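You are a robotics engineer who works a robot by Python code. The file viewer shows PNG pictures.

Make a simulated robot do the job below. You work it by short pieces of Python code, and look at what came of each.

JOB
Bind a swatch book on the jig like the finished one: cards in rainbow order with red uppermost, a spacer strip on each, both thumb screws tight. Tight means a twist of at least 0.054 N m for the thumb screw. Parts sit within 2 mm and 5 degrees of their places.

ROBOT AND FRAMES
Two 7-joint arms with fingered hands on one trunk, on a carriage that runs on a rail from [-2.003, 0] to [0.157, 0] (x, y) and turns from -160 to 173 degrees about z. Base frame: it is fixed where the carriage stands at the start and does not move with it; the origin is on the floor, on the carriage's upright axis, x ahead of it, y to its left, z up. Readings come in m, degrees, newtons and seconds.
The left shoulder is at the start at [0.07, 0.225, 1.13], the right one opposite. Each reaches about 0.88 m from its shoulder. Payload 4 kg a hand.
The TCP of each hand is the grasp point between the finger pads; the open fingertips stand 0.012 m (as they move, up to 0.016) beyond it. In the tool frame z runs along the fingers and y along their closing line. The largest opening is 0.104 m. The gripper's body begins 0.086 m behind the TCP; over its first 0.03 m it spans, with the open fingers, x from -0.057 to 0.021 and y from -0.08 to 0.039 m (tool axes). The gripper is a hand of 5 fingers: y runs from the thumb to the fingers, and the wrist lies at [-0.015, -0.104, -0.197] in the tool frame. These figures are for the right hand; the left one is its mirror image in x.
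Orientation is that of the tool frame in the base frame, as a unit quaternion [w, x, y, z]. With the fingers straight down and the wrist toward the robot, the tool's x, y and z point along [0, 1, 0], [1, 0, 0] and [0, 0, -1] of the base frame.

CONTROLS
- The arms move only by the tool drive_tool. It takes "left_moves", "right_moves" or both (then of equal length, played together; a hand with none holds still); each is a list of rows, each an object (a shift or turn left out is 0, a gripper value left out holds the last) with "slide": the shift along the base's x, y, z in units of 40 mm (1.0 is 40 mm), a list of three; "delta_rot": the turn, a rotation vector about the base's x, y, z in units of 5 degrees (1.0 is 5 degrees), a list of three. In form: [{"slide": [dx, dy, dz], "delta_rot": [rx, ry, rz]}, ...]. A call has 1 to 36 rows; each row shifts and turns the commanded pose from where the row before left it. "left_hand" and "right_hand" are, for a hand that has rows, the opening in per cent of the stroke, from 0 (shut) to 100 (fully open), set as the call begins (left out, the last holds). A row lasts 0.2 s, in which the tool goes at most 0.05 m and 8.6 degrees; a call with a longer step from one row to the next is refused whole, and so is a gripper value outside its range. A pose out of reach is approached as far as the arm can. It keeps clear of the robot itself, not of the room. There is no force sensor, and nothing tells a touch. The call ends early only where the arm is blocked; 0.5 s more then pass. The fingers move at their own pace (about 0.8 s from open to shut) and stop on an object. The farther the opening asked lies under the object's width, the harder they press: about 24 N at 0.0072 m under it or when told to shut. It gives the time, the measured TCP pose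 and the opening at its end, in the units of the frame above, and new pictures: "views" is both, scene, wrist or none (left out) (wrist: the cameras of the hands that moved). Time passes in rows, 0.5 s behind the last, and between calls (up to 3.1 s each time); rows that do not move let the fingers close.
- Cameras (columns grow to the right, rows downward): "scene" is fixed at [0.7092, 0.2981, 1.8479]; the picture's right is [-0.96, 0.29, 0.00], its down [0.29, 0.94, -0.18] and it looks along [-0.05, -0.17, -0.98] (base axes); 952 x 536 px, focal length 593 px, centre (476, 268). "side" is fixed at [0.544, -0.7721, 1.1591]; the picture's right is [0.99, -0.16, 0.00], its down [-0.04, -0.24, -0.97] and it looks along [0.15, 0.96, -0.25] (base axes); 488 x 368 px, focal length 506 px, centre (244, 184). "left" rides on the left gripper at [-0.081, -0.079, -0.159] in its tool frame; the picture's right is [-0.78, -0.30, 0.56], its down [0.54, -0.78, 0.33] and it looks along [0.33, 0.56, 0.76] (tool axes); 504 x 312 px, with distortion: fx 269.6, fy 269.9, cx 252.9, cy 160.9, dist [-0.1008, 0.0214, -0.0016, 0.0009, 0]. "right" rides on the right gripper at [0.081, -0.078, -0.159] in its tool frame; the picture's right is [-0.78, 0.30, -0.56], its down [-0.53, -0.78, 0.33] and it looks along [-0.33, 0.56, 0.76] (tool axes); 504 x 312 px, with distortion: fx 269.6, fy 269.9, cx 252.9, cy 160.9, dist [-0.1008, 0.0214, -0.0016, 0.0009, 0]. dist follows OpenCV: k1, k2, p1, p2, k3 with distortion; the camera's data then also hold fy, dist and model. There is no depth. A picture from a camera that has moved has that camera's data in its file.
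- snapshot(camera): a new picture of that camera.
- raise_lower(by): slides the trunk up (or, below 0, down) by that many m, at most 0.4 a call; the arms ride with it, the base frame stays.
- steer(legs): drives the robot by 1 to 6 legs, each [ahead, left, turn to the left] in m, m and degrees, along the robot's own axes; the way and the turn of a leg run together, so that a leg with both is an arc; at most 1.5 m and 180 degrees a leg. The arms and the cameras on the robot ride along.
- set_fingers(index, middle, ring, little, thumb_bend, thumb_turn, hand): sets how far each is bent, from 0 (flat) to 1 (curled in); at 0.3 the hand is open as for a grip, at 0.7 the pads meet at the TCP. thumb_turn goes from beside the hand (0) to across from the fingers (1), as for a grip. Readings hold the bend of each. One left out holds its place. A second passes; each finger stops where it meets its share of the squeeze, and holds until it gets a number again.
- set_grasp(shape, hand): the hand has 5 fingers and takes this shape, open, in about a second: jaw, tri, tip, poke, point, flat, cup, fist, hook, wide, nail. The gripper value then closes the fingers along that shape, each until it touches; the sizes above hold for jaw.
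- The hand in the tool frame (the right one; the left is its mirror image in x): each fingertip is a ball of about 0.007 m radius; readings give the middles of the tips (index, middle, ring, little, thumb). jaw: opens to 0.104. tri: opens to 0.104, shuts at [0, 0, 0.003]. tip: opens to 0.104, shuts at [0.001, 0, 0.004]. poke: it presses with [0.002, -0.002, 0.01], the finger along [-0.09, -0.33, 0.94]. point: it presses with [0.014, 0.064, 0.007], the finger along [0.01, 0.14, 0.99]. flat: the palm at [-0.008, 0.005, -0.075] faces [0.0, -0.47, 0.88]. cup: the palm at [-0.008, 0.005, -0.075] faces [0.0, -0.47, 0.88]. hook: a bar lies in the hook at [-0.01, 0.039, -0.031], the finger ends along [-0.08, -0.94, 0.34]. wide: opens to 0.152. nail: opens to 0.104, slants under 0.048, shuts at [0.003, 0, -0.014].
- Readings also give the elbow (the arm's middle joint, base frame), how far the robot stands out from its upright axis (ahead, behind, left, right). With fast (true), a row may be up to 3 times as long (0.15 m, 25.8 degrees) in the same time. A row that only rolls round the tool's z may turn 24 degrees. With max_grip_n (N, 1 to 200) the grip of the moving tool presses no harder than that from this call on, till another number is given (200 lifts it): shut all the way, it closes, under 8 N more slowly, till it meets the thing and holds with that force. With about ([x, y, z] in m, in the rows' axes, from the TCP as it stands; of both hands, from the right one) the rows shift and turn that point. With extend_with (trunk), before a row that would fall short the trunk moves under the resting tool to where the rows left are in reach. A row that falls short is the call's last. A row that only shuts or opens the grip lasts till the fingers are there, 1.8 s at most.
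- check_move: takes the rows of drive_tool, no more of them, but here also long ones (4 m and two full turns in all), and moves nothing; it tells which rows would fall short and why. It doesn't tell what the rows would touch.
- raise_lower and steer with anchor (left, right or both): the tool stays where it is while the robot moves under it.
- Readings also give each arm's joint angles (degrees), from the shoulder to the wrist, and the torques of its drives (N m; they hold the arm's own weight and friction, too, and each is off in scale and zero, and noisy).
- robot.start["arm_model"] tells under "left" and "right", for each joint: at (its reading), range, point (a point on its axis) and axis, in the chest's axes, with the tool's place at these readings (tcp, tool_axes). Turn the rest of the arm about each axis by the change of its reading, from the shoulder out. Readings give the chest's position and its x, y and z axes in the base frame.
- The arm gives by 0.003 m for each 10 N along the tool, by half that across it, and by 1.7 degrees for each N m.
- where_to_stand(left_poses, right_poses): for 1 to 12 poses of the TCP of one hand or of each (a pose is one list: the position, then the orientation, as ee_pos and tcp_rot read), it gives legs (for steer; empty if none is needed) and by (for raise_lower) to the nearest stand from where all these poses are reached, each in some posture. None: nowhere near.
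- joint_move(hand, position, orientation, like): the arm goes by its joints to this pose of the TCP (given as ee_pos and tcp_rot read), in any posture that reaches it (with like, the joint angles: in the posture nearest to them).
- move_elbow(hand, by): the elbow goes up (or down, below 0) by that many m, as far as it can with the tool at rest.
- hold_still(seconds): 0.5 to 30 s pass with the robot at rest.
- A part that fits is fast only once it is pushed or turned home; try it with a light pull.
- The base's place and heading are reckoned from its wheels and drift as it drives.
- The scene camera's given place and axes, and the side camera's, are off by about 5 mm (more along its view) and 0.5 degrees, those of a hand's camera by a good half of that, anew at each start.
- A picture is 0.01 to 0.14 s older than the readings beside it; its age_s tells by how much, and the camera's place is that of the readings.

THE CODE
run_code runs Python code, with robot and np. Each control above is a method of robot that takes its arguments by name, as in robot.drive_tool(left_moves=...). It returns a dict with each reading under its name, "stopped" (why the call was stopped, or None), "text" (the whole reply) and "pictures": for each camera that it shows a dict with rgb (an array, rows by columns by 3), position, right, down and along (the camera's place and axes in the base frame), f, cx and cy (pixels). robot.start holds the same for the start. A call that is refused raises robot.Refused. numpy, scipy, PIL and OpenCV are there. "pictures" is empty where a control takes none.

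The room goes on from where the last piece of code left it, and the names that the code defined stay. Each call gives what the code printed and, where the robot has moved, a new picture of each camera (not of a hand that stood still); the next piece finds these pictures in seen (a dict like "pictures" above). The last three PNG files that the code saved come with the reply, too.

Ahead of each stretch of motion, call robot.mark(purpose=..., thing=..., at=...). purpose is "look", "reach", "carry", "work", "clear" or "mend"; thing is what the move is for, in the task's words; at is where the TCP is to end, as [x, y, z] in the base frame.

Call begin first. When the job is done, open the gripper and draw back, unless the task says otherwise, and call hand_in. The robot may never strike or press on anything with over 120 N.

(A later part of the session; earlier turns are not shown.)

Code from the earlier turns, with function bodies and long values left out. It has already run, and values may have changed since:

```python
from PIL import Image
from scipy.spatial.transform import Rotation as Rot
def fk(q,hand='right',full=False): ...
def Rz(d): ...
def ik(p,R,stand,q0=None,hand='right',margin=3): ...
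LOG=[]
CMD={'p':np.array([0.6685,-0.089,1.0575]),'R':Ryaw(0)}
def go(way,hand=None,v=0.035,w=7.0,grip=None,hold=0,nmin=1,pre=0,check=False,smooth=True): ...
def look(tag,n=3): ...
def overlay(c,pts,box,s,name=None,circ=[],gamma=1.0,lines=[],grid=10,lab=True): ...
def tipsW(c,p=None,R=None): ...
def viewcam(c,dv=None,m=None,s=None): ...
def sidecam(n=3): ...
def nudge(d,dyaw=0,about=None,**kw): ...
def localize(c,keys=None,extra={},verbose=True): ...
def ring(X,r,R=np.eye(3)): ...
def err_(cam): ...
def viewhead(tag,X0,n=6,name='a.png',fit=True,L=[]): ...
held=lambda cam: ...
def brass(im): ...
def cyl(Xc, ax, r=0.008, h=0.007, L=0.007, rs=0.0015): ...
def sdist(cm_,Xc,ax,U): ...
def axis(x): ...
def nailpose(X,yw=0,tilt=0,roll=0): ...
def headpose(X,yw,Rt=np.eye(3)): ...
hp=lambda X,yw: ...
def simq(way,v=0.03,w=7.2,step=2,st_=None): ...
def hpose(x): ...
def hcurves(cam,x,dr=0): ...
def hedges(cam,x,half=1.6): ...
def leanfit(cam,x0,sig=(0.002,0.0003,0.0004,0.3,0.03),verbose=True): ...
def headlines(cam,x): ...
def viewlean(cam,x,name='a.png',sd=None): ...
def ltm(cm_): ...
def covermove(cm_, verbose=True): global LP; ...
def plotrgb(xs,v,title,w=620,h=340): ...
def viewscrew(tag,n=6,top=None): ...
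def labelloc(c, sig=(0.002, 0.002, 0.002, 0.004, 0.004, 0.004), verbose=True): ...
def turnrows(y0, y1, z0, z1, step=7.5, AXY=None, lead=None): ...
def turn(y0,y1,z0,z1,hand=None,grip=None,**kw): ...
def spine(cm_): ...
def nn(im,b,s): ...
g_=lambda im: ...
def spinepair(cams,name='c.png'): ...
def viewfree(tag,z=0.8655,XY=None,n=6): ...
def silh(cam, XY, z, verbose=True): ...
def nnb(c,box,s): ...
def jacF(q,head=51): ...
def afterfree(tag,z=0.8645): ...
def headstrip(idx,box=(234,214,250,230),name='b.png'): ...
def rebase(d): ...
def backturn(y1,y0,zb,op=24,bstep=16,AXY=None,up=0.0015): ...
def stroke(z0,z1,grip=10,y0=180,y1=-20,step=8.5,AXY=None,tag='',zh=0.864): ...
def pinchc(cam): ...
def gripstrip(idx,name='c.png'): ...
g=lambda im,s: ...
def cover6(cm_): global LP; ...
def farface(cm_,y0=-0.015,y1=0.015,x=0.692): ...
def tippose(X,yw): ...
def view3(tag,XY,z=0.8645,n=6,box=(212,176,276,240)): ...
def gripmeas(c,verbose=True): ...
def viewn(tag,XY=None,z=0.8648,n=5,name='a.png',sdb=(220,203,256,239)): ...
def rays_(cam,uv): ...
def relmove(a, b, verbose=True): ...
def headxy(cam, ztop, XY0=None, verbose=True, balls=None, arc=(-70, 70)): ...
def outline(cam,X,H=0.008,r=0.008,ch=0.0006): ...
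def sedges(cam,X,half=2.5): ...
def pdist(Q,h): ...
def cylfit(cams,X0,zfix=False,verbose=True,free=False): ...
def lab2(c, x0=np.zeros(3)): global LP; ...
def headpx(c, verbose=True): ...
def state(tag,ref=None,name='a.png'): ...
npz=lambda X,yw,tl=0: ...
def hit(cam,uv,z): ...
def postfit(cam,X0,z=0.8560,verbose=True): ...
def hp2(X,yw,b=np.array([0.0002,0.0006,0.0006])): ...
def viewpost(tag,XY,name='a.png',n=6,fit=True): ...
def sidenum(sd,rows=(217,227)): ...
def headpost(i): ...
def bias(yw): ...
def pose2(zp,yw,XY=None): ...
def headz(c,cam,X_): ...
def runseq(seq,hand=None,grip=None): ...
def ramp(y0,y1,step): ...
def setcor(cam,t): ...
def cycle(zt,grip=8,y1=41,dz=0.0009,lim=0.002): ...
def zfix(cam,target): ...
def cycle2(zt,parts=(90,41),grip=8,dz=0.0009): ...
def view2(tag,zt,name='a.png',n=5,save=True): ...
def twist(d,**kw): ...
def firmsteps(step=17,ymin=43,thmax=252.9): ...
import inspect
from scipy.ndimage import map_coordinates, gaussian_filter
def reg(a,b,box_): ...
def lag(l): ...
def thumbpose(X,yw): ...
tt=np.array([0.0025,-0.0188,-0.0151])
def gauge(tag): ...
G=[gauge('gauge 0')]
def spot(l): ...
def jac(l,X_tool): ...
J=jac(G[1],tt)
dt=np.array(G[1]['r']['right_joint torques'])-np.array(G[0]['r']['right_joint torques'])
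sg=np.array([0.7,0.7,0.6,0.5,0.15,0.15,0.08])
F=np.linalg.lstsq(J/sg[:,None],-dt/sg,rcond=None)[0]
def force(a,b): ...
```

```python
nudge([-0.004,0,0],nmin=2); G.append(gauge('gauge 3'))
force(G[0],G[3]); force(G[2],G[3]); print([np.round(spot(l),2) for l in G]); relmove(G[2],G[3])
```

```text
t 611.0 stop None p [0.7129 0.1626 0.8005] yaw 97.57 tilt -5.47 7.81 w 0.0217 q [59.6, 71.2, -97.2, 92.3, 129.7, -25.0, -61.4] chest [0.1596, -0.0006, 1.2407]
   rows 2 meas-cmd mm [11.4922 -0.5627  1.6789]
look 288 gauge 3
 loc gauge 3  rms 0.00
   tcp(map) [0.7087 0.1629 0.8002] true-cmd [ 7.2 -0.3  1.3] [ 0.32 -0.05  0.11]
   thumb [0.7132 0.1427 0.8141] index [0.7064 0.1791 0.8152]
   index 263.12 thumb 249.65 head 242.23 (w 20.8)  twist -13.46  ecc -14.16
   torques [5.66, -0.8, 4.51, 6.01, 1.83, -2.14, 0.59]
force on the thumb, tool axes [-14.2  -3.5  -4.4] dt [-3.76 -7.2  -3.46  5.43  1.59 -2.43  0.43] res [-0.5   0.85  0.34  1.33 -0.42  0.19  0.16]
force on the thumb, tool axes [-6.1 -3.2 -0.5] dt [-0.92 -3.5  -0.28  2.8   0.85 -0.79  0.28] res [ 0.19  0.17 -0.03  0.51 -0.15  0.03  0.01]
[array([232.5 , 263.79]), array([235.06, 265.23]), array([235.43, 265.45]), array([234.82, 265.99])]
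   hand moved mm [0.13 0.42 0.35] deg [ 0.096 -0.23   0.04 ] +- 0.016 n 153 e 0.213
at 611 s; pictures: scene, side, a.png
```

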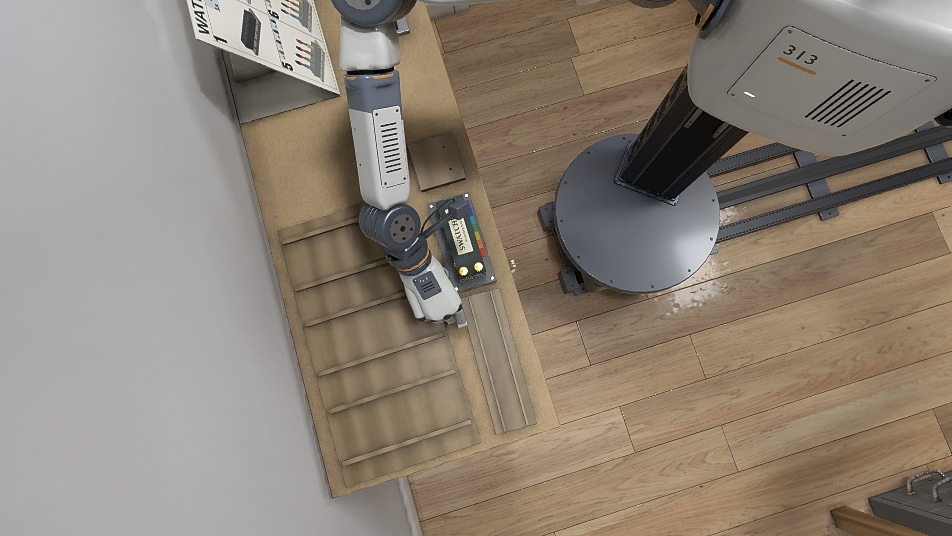

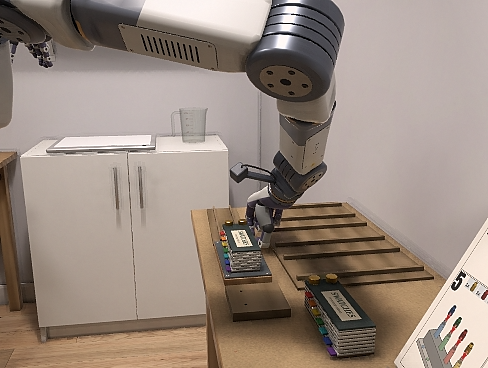

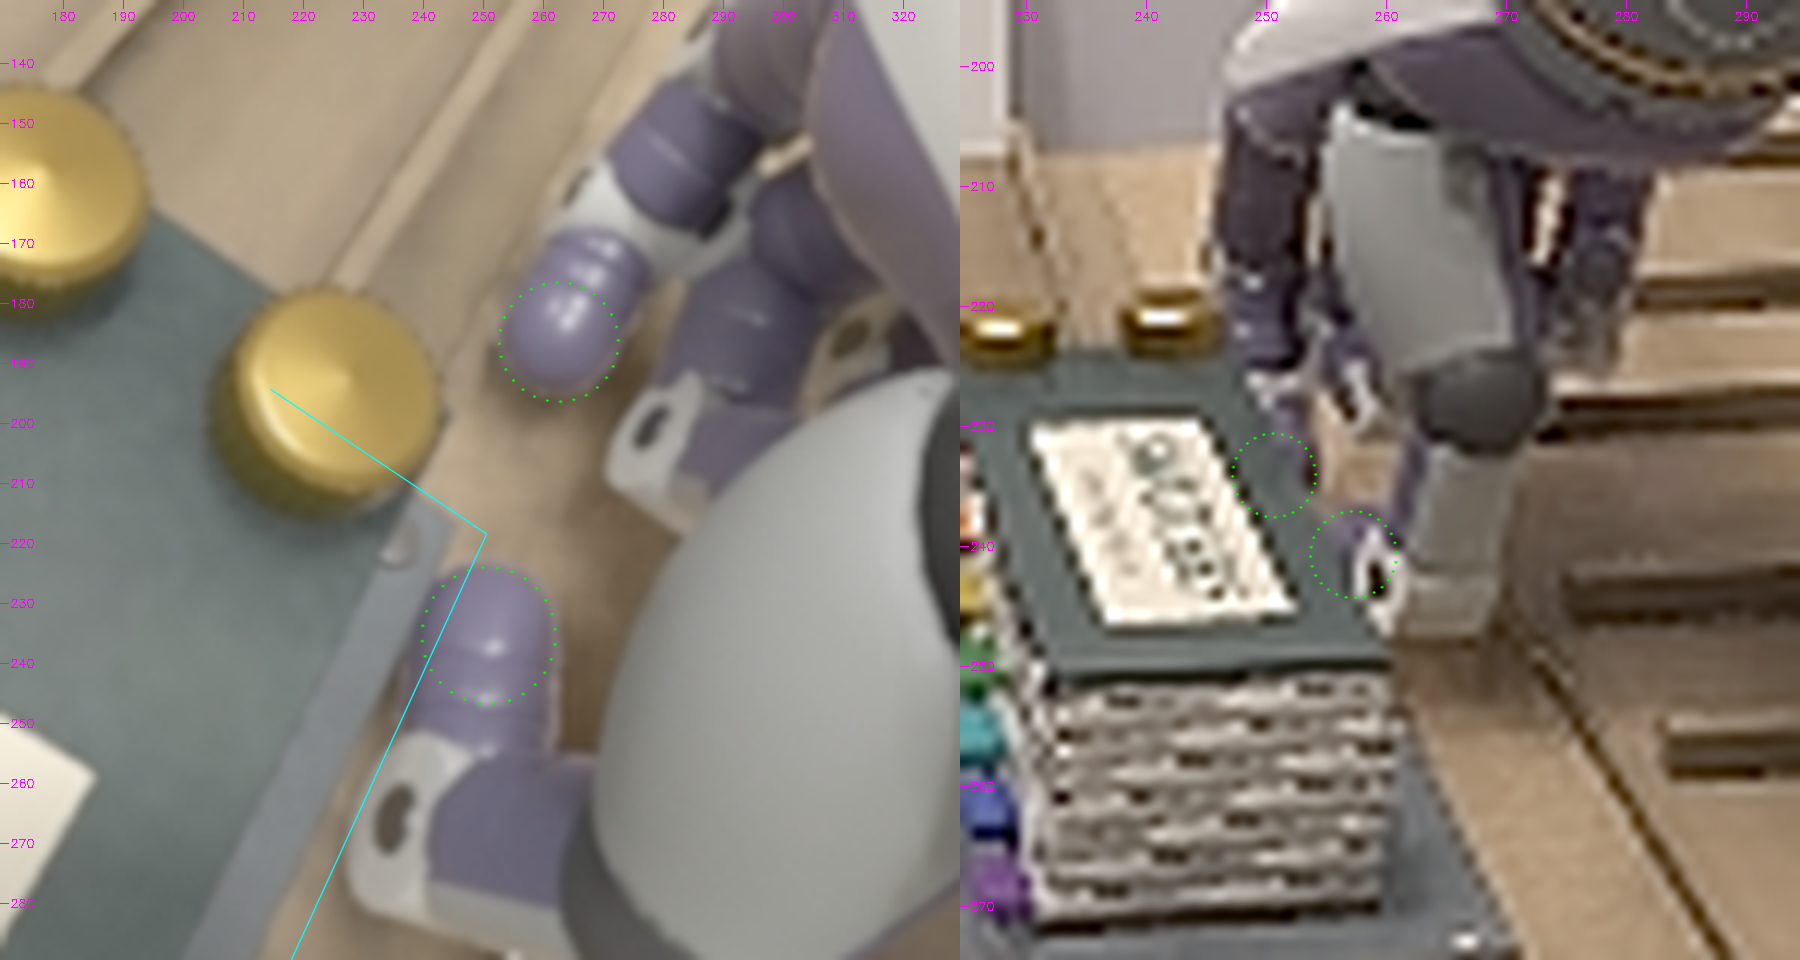

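```python
ti=np.array([0.0025,0.0185,-0.0135])
p0=CMD['p'].copy(); R0_=CMD['R'].copy()
Rn=R0_@Rot.from_euler('x',2.8,degrees=True).as_matrix()
# commanded place of the index in the no-load reading, against its true place there
l0=G[0]; k0=viewcam(l0); off=(l0['cmd_p']+l0['cmd_R']@ti)-(k0['tp']+k0['tR']@ti); print(off,k0['tp']+k0['tR']@ti)
Xa=np.array([0.7205,0.143,0.8138])+off; Xb=Xa+[-0.0035,0,0]
robot.mark(purpose='look',thing='thumb screws (gauge the twist: stiffness of the index at the jig edge)',at=[float(v) for v in Xb-Rn@ti])
go([(p0+[0.016,0,0.0005],R0_),(Xa-Rn@ti+[0,0.012,0.002],Rn),(Xa-Rn@ti,Rn),(Xb-Rn@ti,Rn)],v=0.02)
H=[gauge('index 0')]
```

```text
[-0.0007  0.0006 -0.0007] [0.7118 0.1796 0.8148]
t 612.3 stop None p [0.7196 0.1255 0.8001] yaw 97.65 tilt -2.39 8.23 w 0.0218 q [58.4, 74.6, -96.5, 92.2, 129.1, -28.5, -62.5] chest [0.1555, 0.0014, 1.241]
   rows 5 meas-cmd mm [ 0.2812 -0.3663  1.472 ]
look 289 index 0
 loc index 0  rms 0.00
   tcp(map) [0.7194 0.126  0.7998] true-cmd [0.  0.1 1.2] [ 0.1   0.17 -0.05]
   thumb [0.7216 0.1063 0.8145] index [0.717 0.143 0.814]
   index 263.17 thumb 248.38 head 261.58 (w 4.0)  twist -14.79  ecc 5.81
   torques [7.96, 5.55, 8.21, 0.66, 0.24, 0.2, 0.09]
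at 612 s; pictures: scene, right, side, a.png
```

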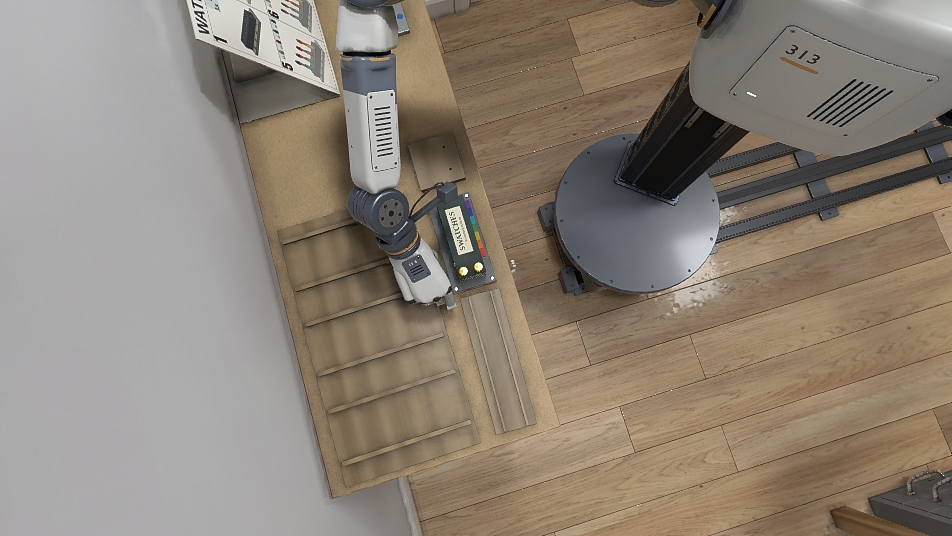

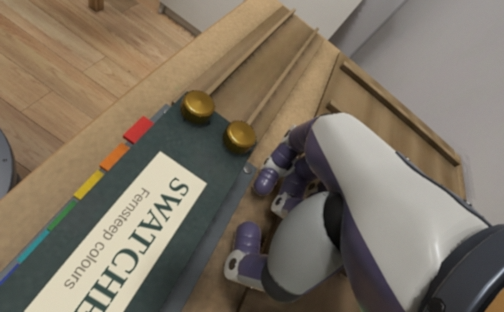

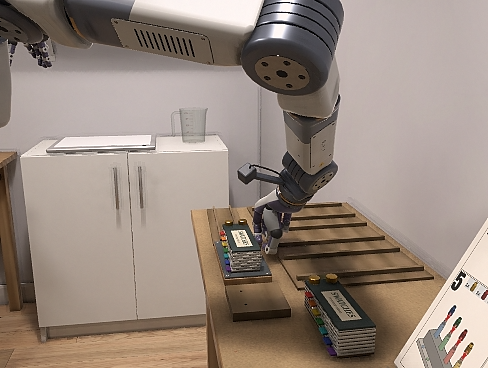

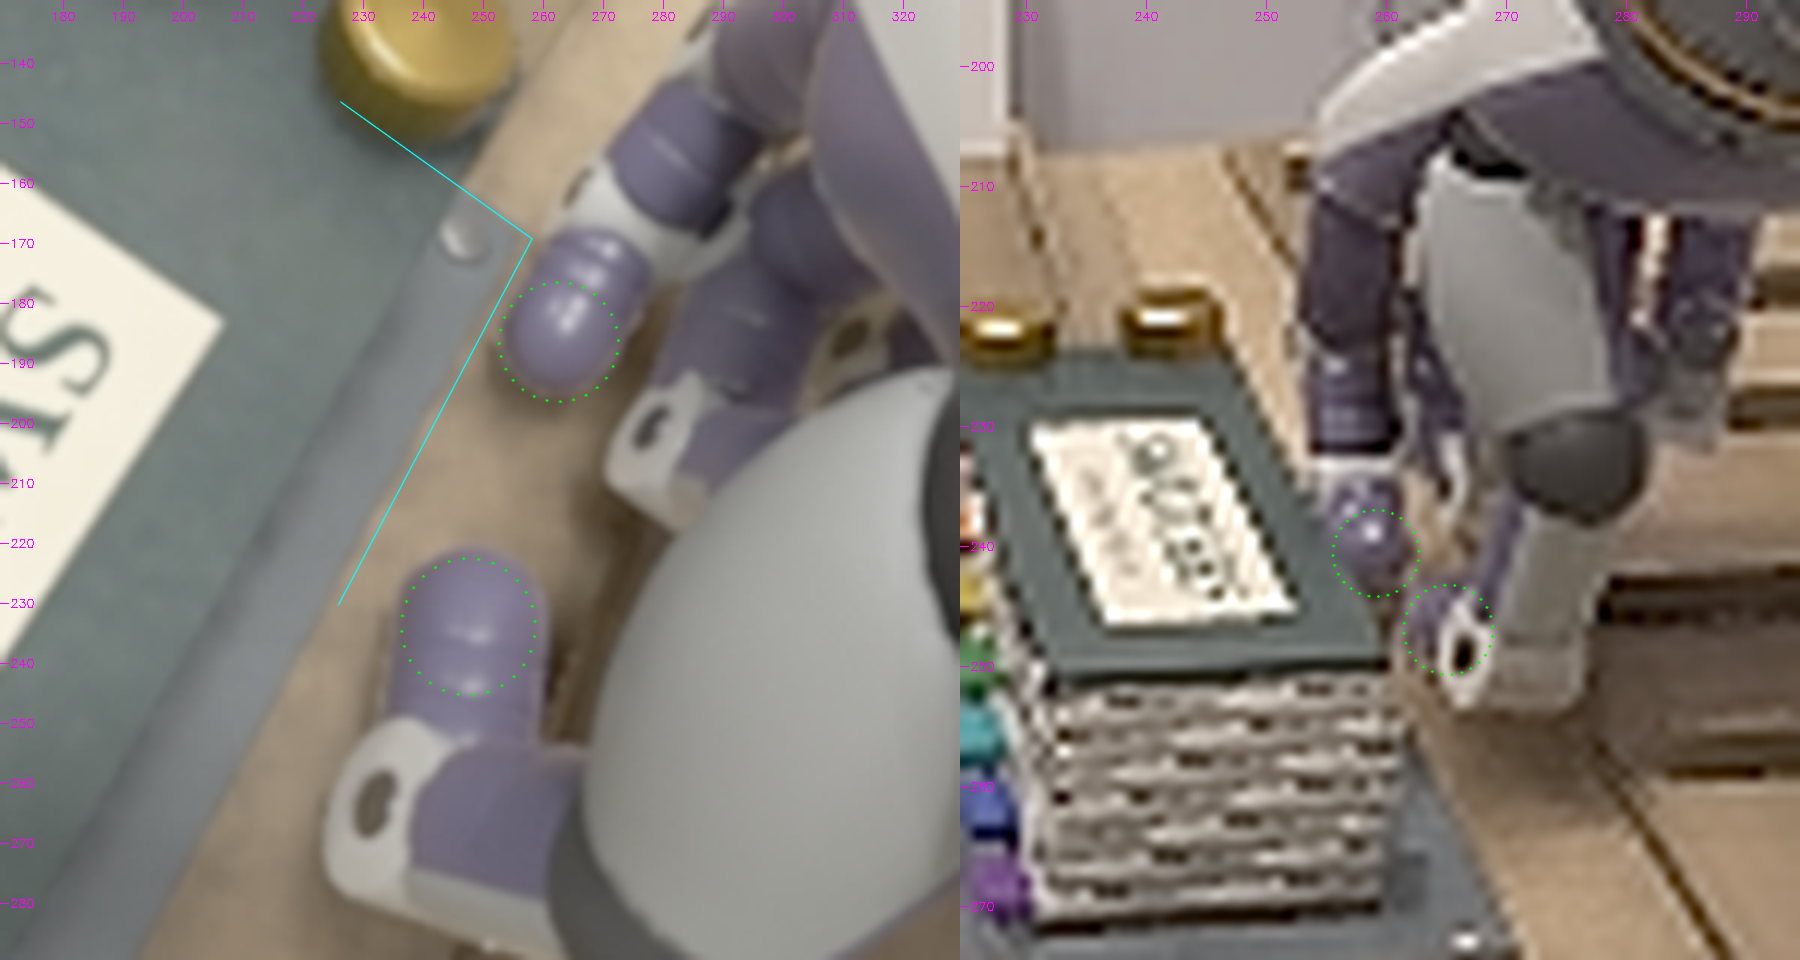

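```python
def ispot(l):
    g_=l['rgb'].astype(float); s=g_.sum(2)+30; pur=np.clip(((g_[...,2]-g_[...,1])/s-0.005)/0.02,0,1); m=pur[172:186,245:280]; 
    G_=gaussian_filter(g_.mean(2),0.8); sub=G_[178:195,255:272]; j,i=np.unravel_index(np.argmax(sub),sub.shape); w_=np.clip(G_[178+j-3:178+j+4,255+i-3:255+i+4]-0.85*sub.max(),0,None); Y,X=np.mgrid[178+j-3:178+j+4,255+i-3:255+i+4]
    return round((w_*X).sum()/w_.sum(),2),round((w_*Y).sum()/w_.sum(),2)
Xi=CMD['p']+CMD['R']@ti
nudge([-0.0068,0,0],dyaw=5,about=(Xi[0],Xi[1]),nmin=3); H.append(gauge('index 1'))
tt_=tt; tt=ti; force(H[0],H[1]); print([ispot(l) for l in H],[np.round(spot(l),2) for l in H],[l['r']['right_fingertips'][0] for l in H])
```

```text
t 613.4 stop None p [0.7183 0.1268 0.801 ] yaw 102.50 tilt -2.40 8.16 w 0.0232 q [58.0, 73.6, -95.0, 90.6, 130.1, -32.8, -67.0] chest [0.1574, -0.0008, 1.2409]
   rows 3 meas-cmd mm [4.2511 0.6024 2.372 ]
look 290 index 1
 loc index 1  rms 0.00
   tcp(map) [0.7168 0.1267 0.8002] true-cmd [2.8 0.5 1.6] [ 0.05  0.16 -0.15]
   thumb [0.7207 0.1072 0.8149] index [0.7124 0.143  0.8158]
   index 263.26 thumb 248.47 head 263.00 (w 3.6)  twist -14.79  ecc 7.13
   torques [6.56, 4.19, 5.12, 2.22, 0.72, -0.98, 0.16]
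force on the thumb, tool axes [-5.5  0.4 -1. ] dt [-1.4  -1.36 -3.09  1.56  0.48 -1.18  0.07] res [-0.66  0.05  1.34  0.65 -0.28 -0.01 -0.02]
[(np.float64(264.77), np.float64(181.85)), (np.float64(265.44), np.float64(181.62))] [array([231.71, 263.43]), array([231.97, 263.76])] [[0.002, 0.0177, -0.0133], [0.0029, 0.0175, -0.0146]]
at 613 s; pictures: scene, right, side, a.png
```

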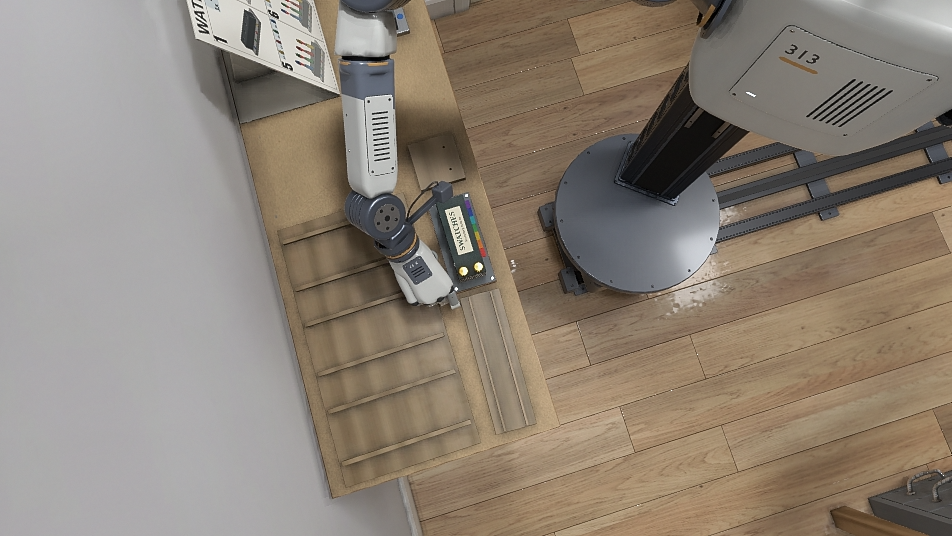

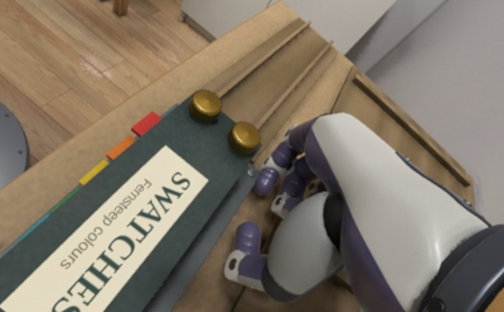

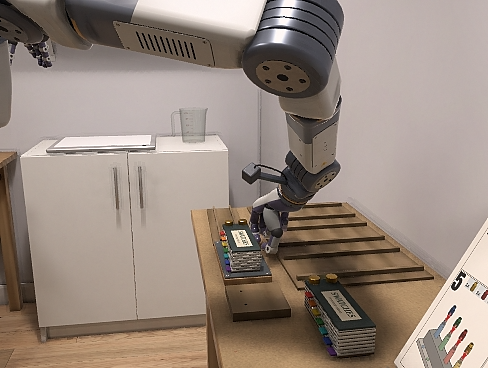

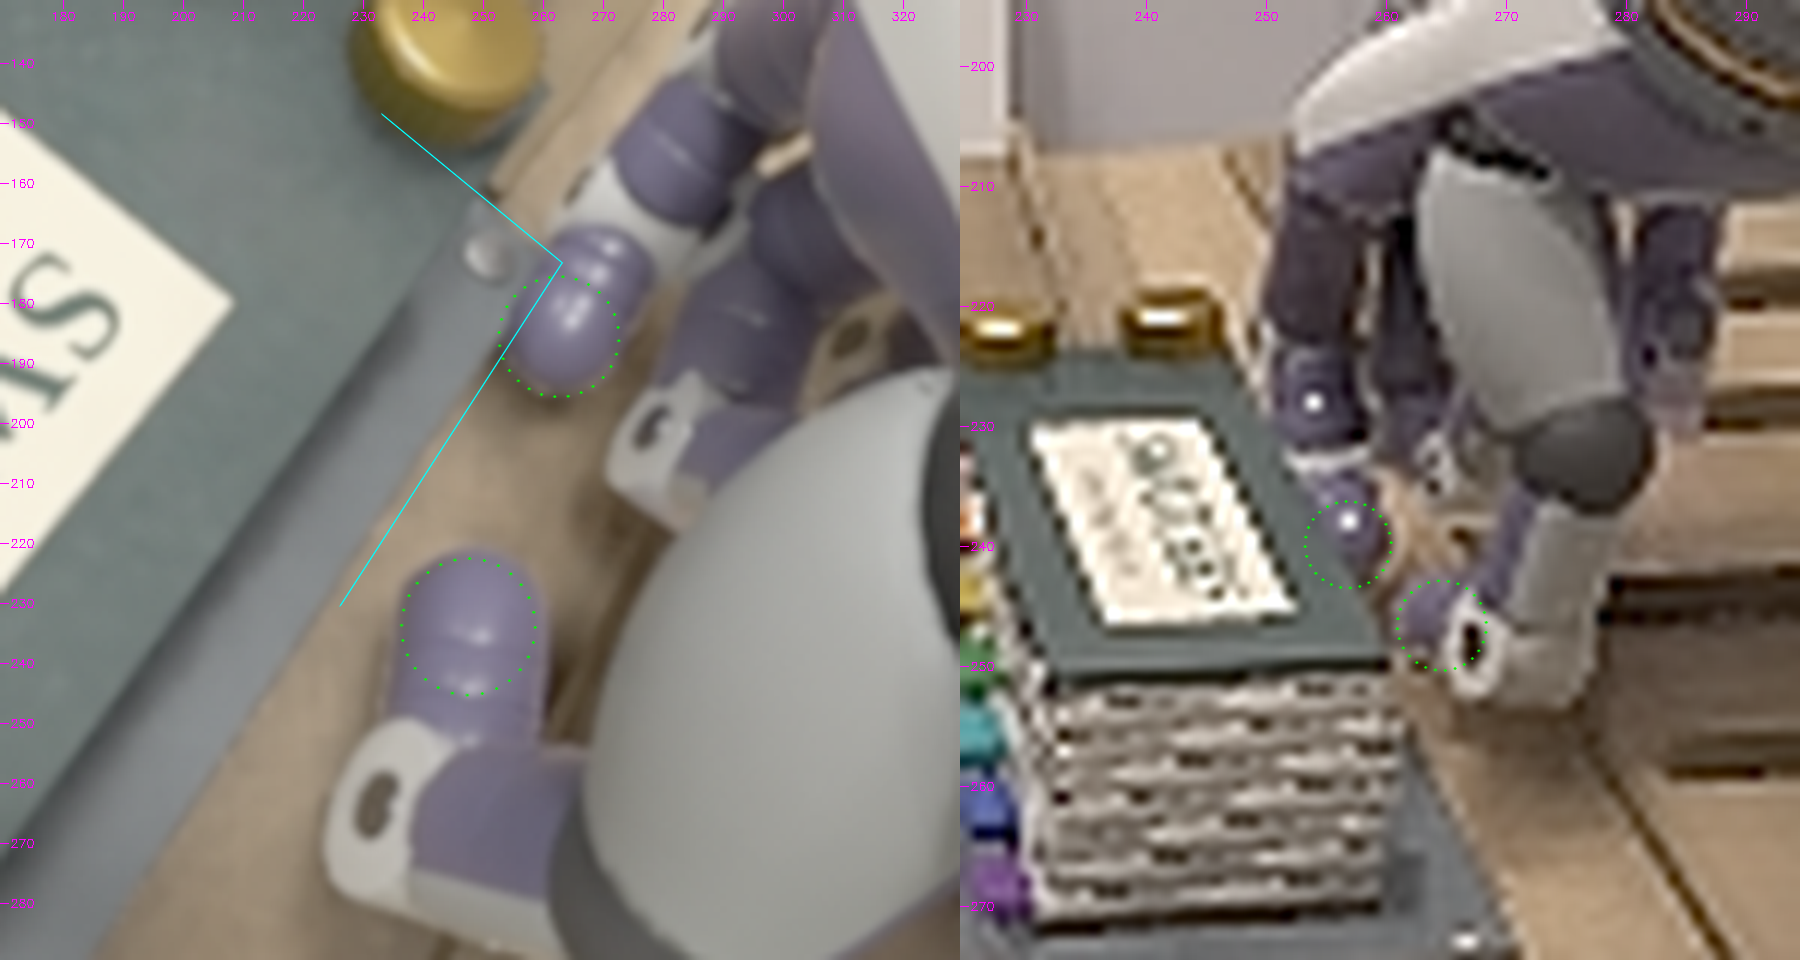

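```python
nudge([-0.004,0,0],nmin=2); H.append(gauge('index 2'))
force(H[0],H[2]); print([ispot(l) for l in H],[np.round(spot(l),2) for l in H],[l['r']['right_fingertips'][0] for l in H])
```

```text
t 614.1 stop None p [0.7174 0.1264 0.8019] yaw 102.01 tilt -2.69 8.02 w 0.0225 q [57.8, 74.1, -95.0, 91.5, 129.8, -31.8, -66.4] chest [0.1583, 0.0007, 1.2396]
   rows 2 meas-cmd mm [7.3511 0.2024 3.272 ]
look 291 index 2
 loc index 2  rms 0.00
   tcp(map) [0.715  0.1264 0.8009] true-cmd [5.  0.2 2.3] [ 0.29  0.09 -0.5 ]
   thumb [0.7188 0.1069 0.8155] index [0.7112 0.1433 0.816 ]
   index 263.04 thumb 248.48 head 263.69 (w 4.2)  twist -14.55  ecc 7.93
   torques [5.01, 3.17, 3.05, 4.24, 0.78, -1.75, 0.1]
force on the thumb, tool axes [-9.3  0.3 -3.3] dt [-2.95 -2.38 -5.16  3.58  0.54 -1.95  0.01] res [-1.05 -0.28  1.74  0.19 -0.27 -0.07  0.07]
[(np.float64(264.77), np.float64(181.85)), (np.float64(265.44), np.float64(181.62)), (np.float64(265.14), np.float64(181.92))] [array([231.71, 263.43]), array([231.97, 263.76]), array([231.92, 263.76])] [[0.002, 0.0177, -0.0133], [0.0029, 0.0175, -0.0146], [0.0021, 0.018, -0.0142]]
at 614 s; pictures: scene, side, a.png
```

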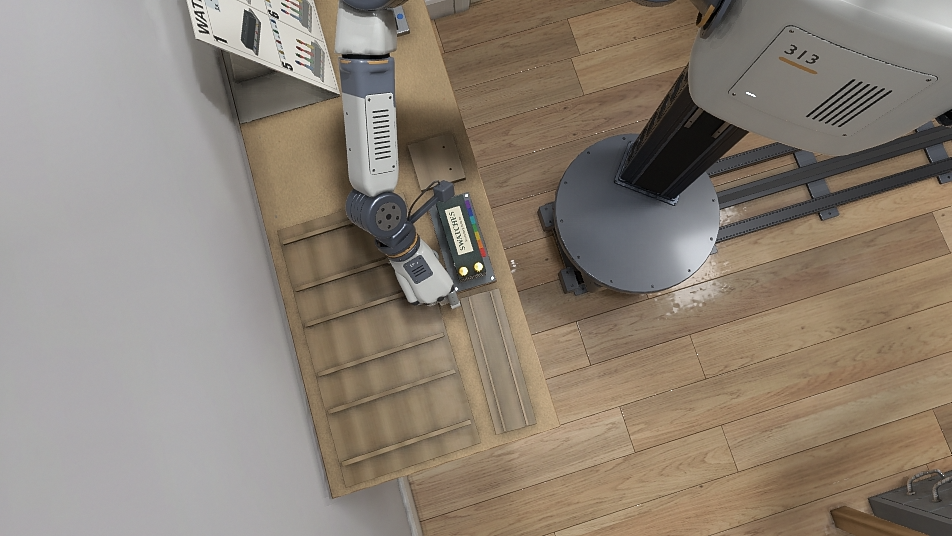

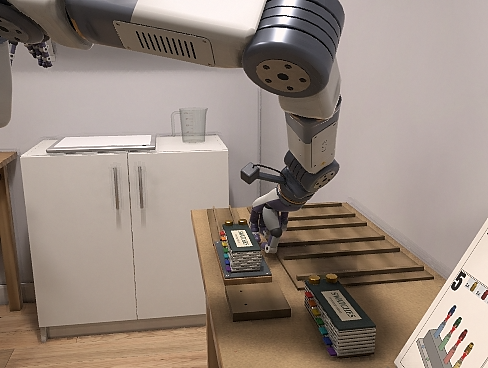

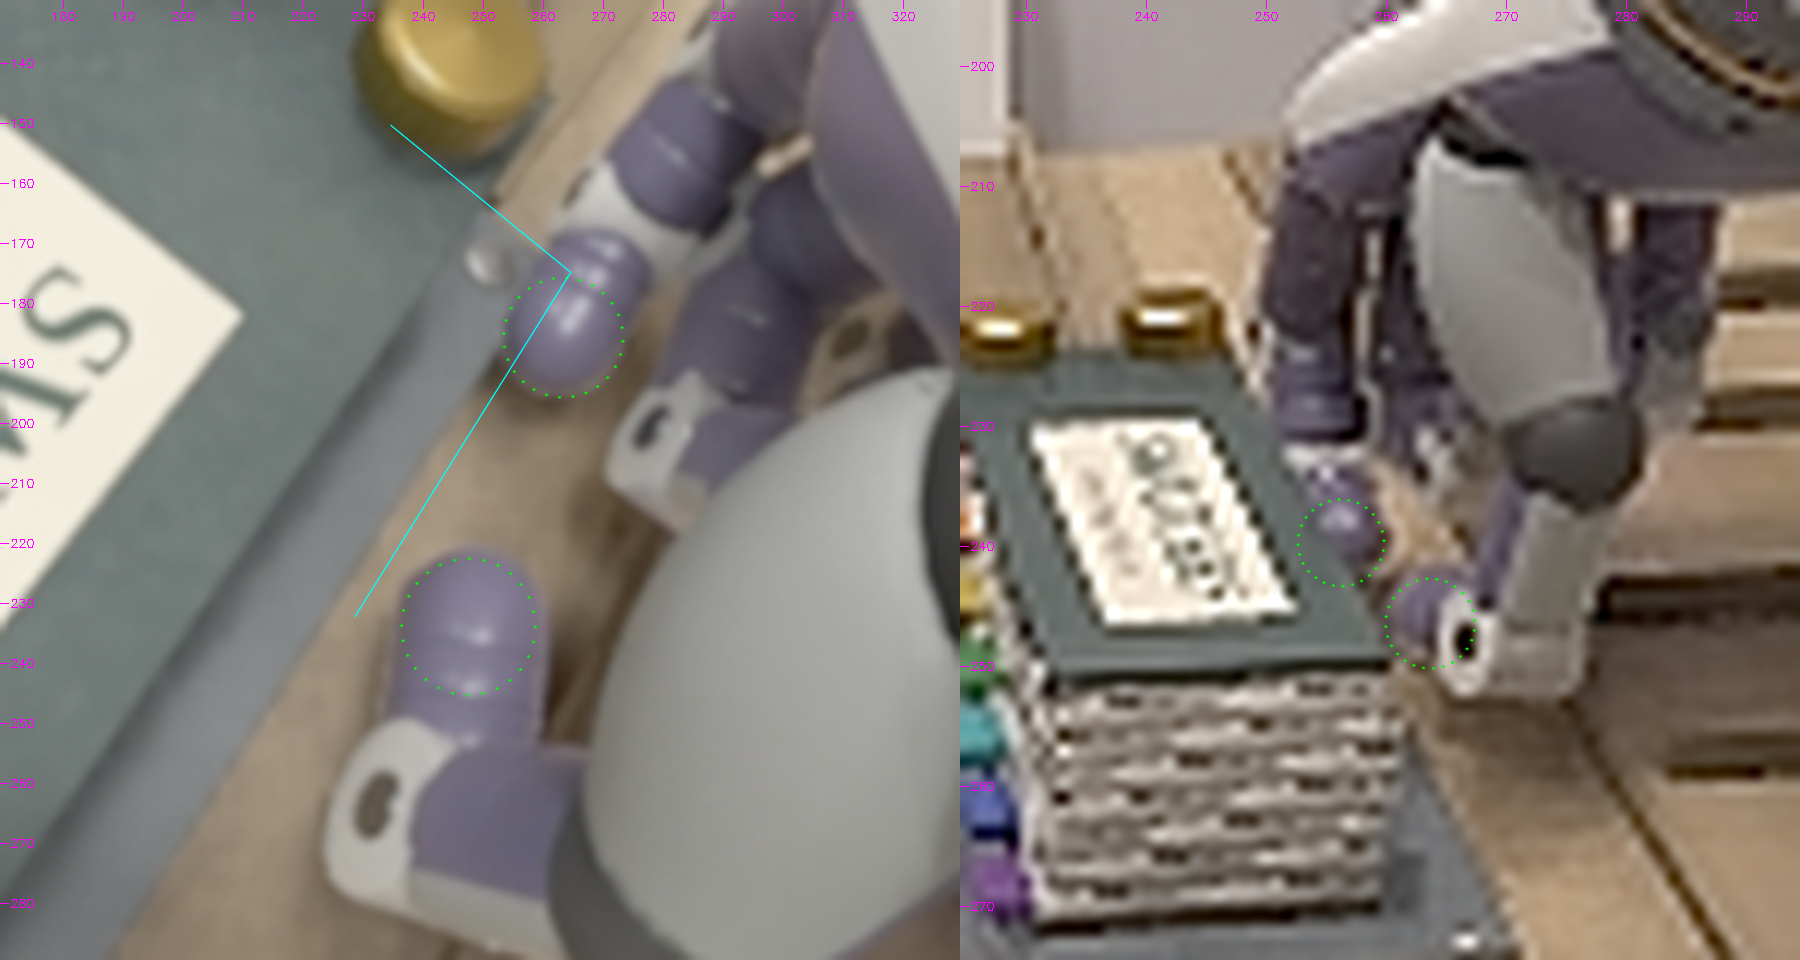

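```python
p0=CMD['p'].copy(); R0_=CMD['R'].copy()
Rn=Rz(-11)@R0_@Rot.from_euler('x',3.0,degrees=True).as_matrix()
Xa=np.array([0.7300,0.1262,0.8138])+[0,0,-0.0010]; Xb=Xa+[0.004,0,0]
robot.mark(purpose='look',thing='thumb screws (gauge the twist: the index at the rail end)',at=[float(v) for v in Xb-Rn@ti])
go([(p0+[0.012,0,0.0005],R0_),(Xa-Rn@ti,Rn),(Xb-Rn@ti,Rn)],v=0.02)
def gauge(tag):
    c=look(tag,n=6); k=localize(c); T=np.array(tipsW(c,k['tp'],k['tR'])); print('   thumb',np.round(T[4],4),'index',np.round(T[0],4)); gripmeas(c); sd=sidecam(6); c['sd']=sd; print('   torques',c['r']['right_joint torques'])
    LL=[[[0.76,0.123,0.815],[0.745,0.123,0.815],[0.745,0.129,0.815],[0.76,0.129,0.815]],[[0.739,0.06,0.806],[0.739,0.17,0.806]]]
    a=overlay(k,{},(190,130,350,290),6,None,[(T[j],0.006) for j in(0,4)],gamma=0.6,lines=LL)
    b=overlay(sd,{},(235,195,305,275),12,None,[(T[j],0.006) for j in(0,4)],gamma=0.7,lines=LL); Image.fromarray(np.hstack([a,b])).save('a.png'); return c
H=[gauge('index out 0')]
```

```text
t 615.5 stop None p [0.737  0.1055 0.8003] yaw 91.87 tilt 0.44 8.15 w 0.0225 q [59.3, 76.6, -97.3, 92.6, 123.7, -27.6, -53.5] chest [0.1572, 0.0001, 1.2405]
   rows 5 meas-cmd mm [ 1.678  -2.0769  0.9975]
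look 292 index out 0
 loc index out 0 j_lf rms 0.04
   tcp(map) [0.7364 0.1069 0.8003] true-cmd [ 1.1 -0.7  1. ] [ 0.17  0.17 -0.2 ]
   thumb [0.7367 0.0878 0.816 ] index [0.735  0.125  0.8145]
   index 263.65 thumb 248.38 head 244.82 (w 4.4)  twist -15.27  ecc -11.19
   torques [7.9, 6.93, 8.03, 0.03, 0.26, 0.24, 0.01]
at 615 s; pictures: scene, right, side, a.png
```

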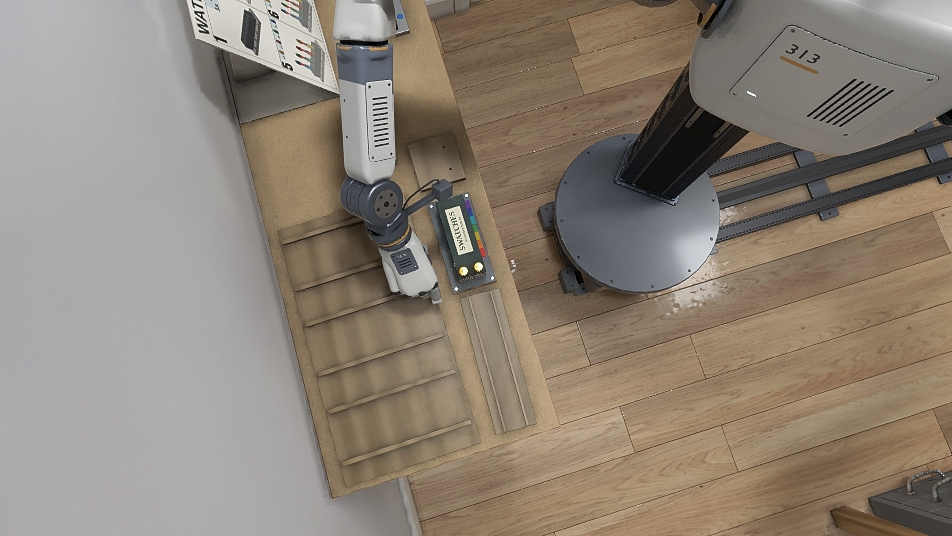

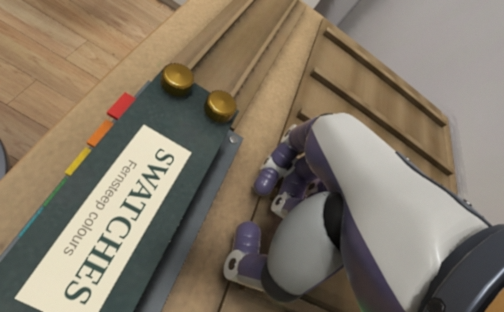

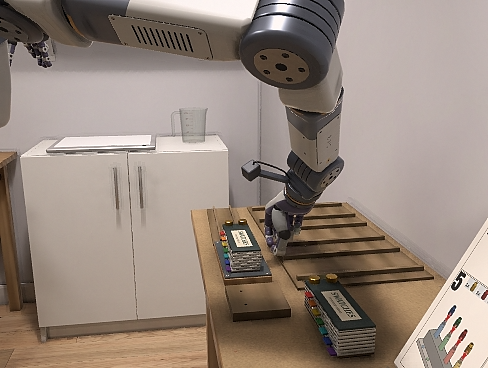

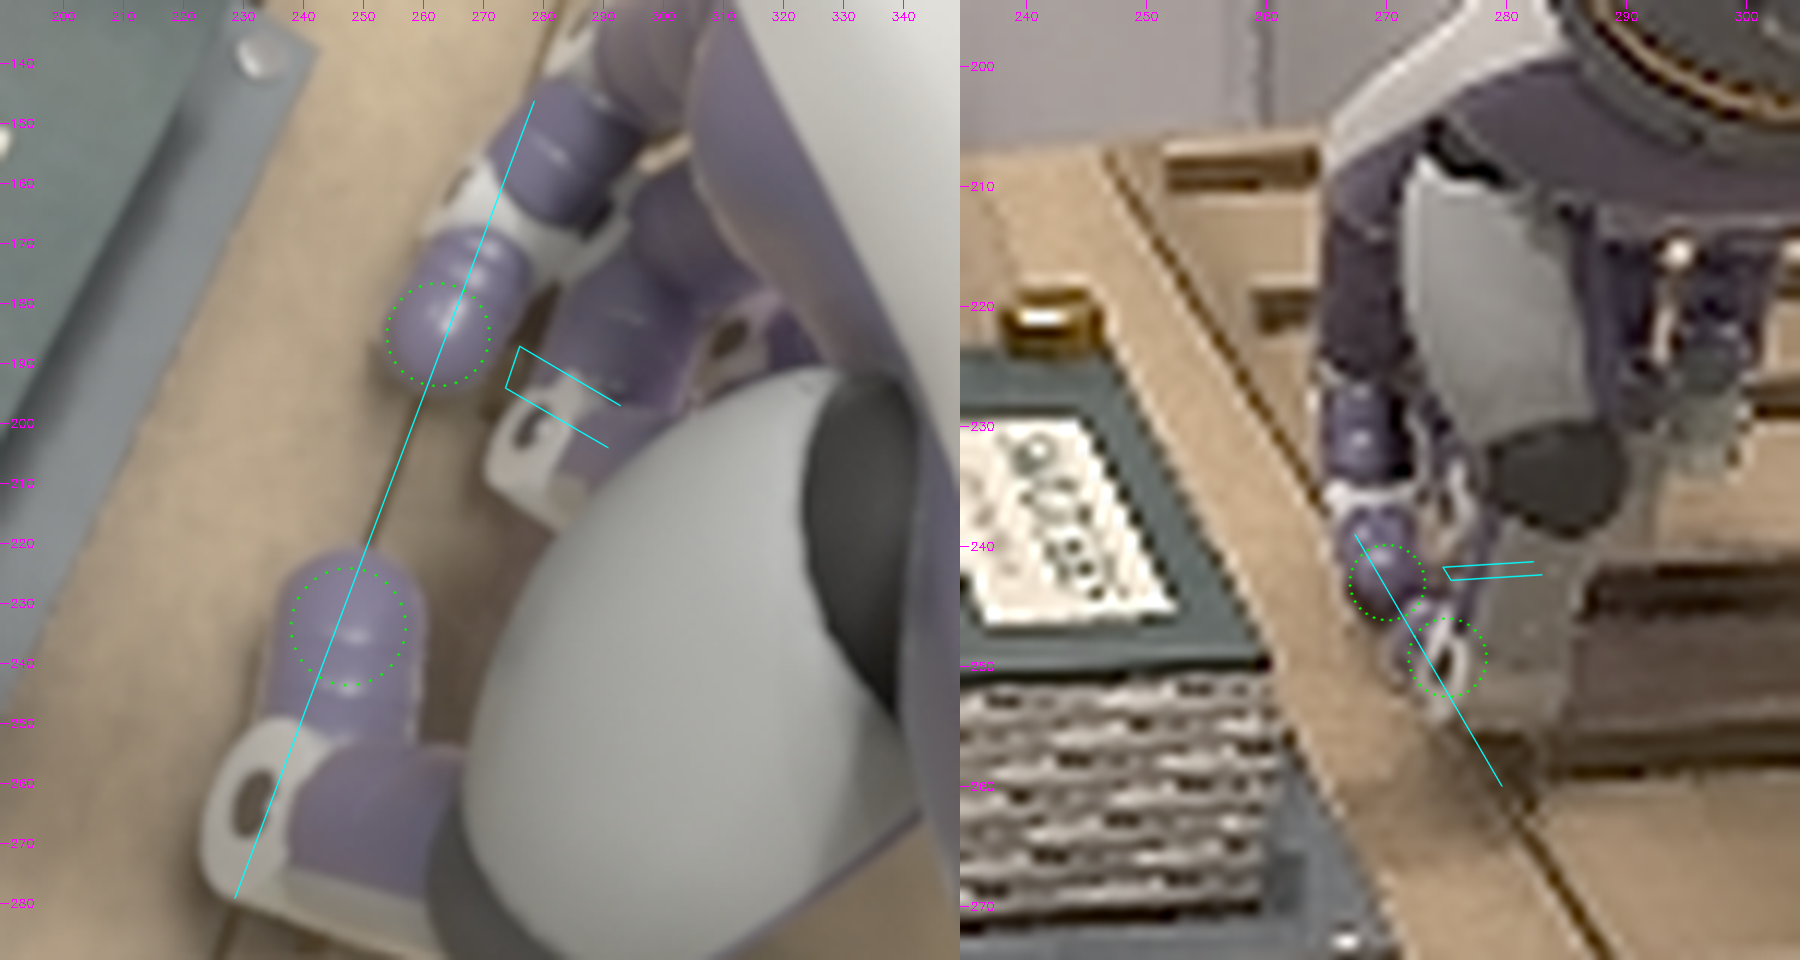

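```python
Xi=CMD['p']+CMD['R']@ti
nudge([0.0068,0.0015,-0.001],dyaw=-8,about=(Xi[0],Xi[1]),nmin=3); H.append(gauge('index out 1'))
force(H[0],H[1]); print([ispot(l) for l in H],[np.round(spot(l),2) for l in H],[l['r']['right_fingertips'][0] for l in H])
```

```text
t 616.6 stop None p [0.7407 0.107  0.7991] yaw 84.07 tilt 0.66 8.24 w 0.0219 q [65.2, 77.4, -105.1, 95.1, 118.2, -20.9, -41.2] chest [0.1562, -0.0001, 1.2387]
   rows 3 meas-cmd mm [ 1.1827 -2.0741  0.7975]
look 293 index out 1
 loc index out 1 j_lf rms 0.02
   tcp(map) [0.74   0.108  0.7988] true-cmd [ 0.4 -1.   0.5] [ 0.01  0.17 -0.09]
   thumb [0.7385 0.0904 0.8149] index [0.7411 0.1262 0.813 ]
   index 263.57 thumb 249.17 head 243.41 (w 4.4)  twist -14.39  ecc -12.96
   torques [8.38, 6.3, 7.81, -0.08, 0.12, 0.56, 0.08]
force on the thumb, tool axes [ 1.  -2.1 -2. ] dt [ 0.48 -0.63 -0.22 -0.11 -0.14  0.32  0.07] res [-0.39 -0.08  0.37 -0.18  0.1  -0.02 -0.07]
[(np.float64(264.93), np.float64(182.15)), (np.float64(264.55), np.float64(182.77))] [array([231.51, 263.35]), array([233.38, 262.95])] [[0.0028, 0.018, -0.0141], [0.0028, 0.018, -0.0141]]
at 617 s; pictures: scene, right, side, a.png
```

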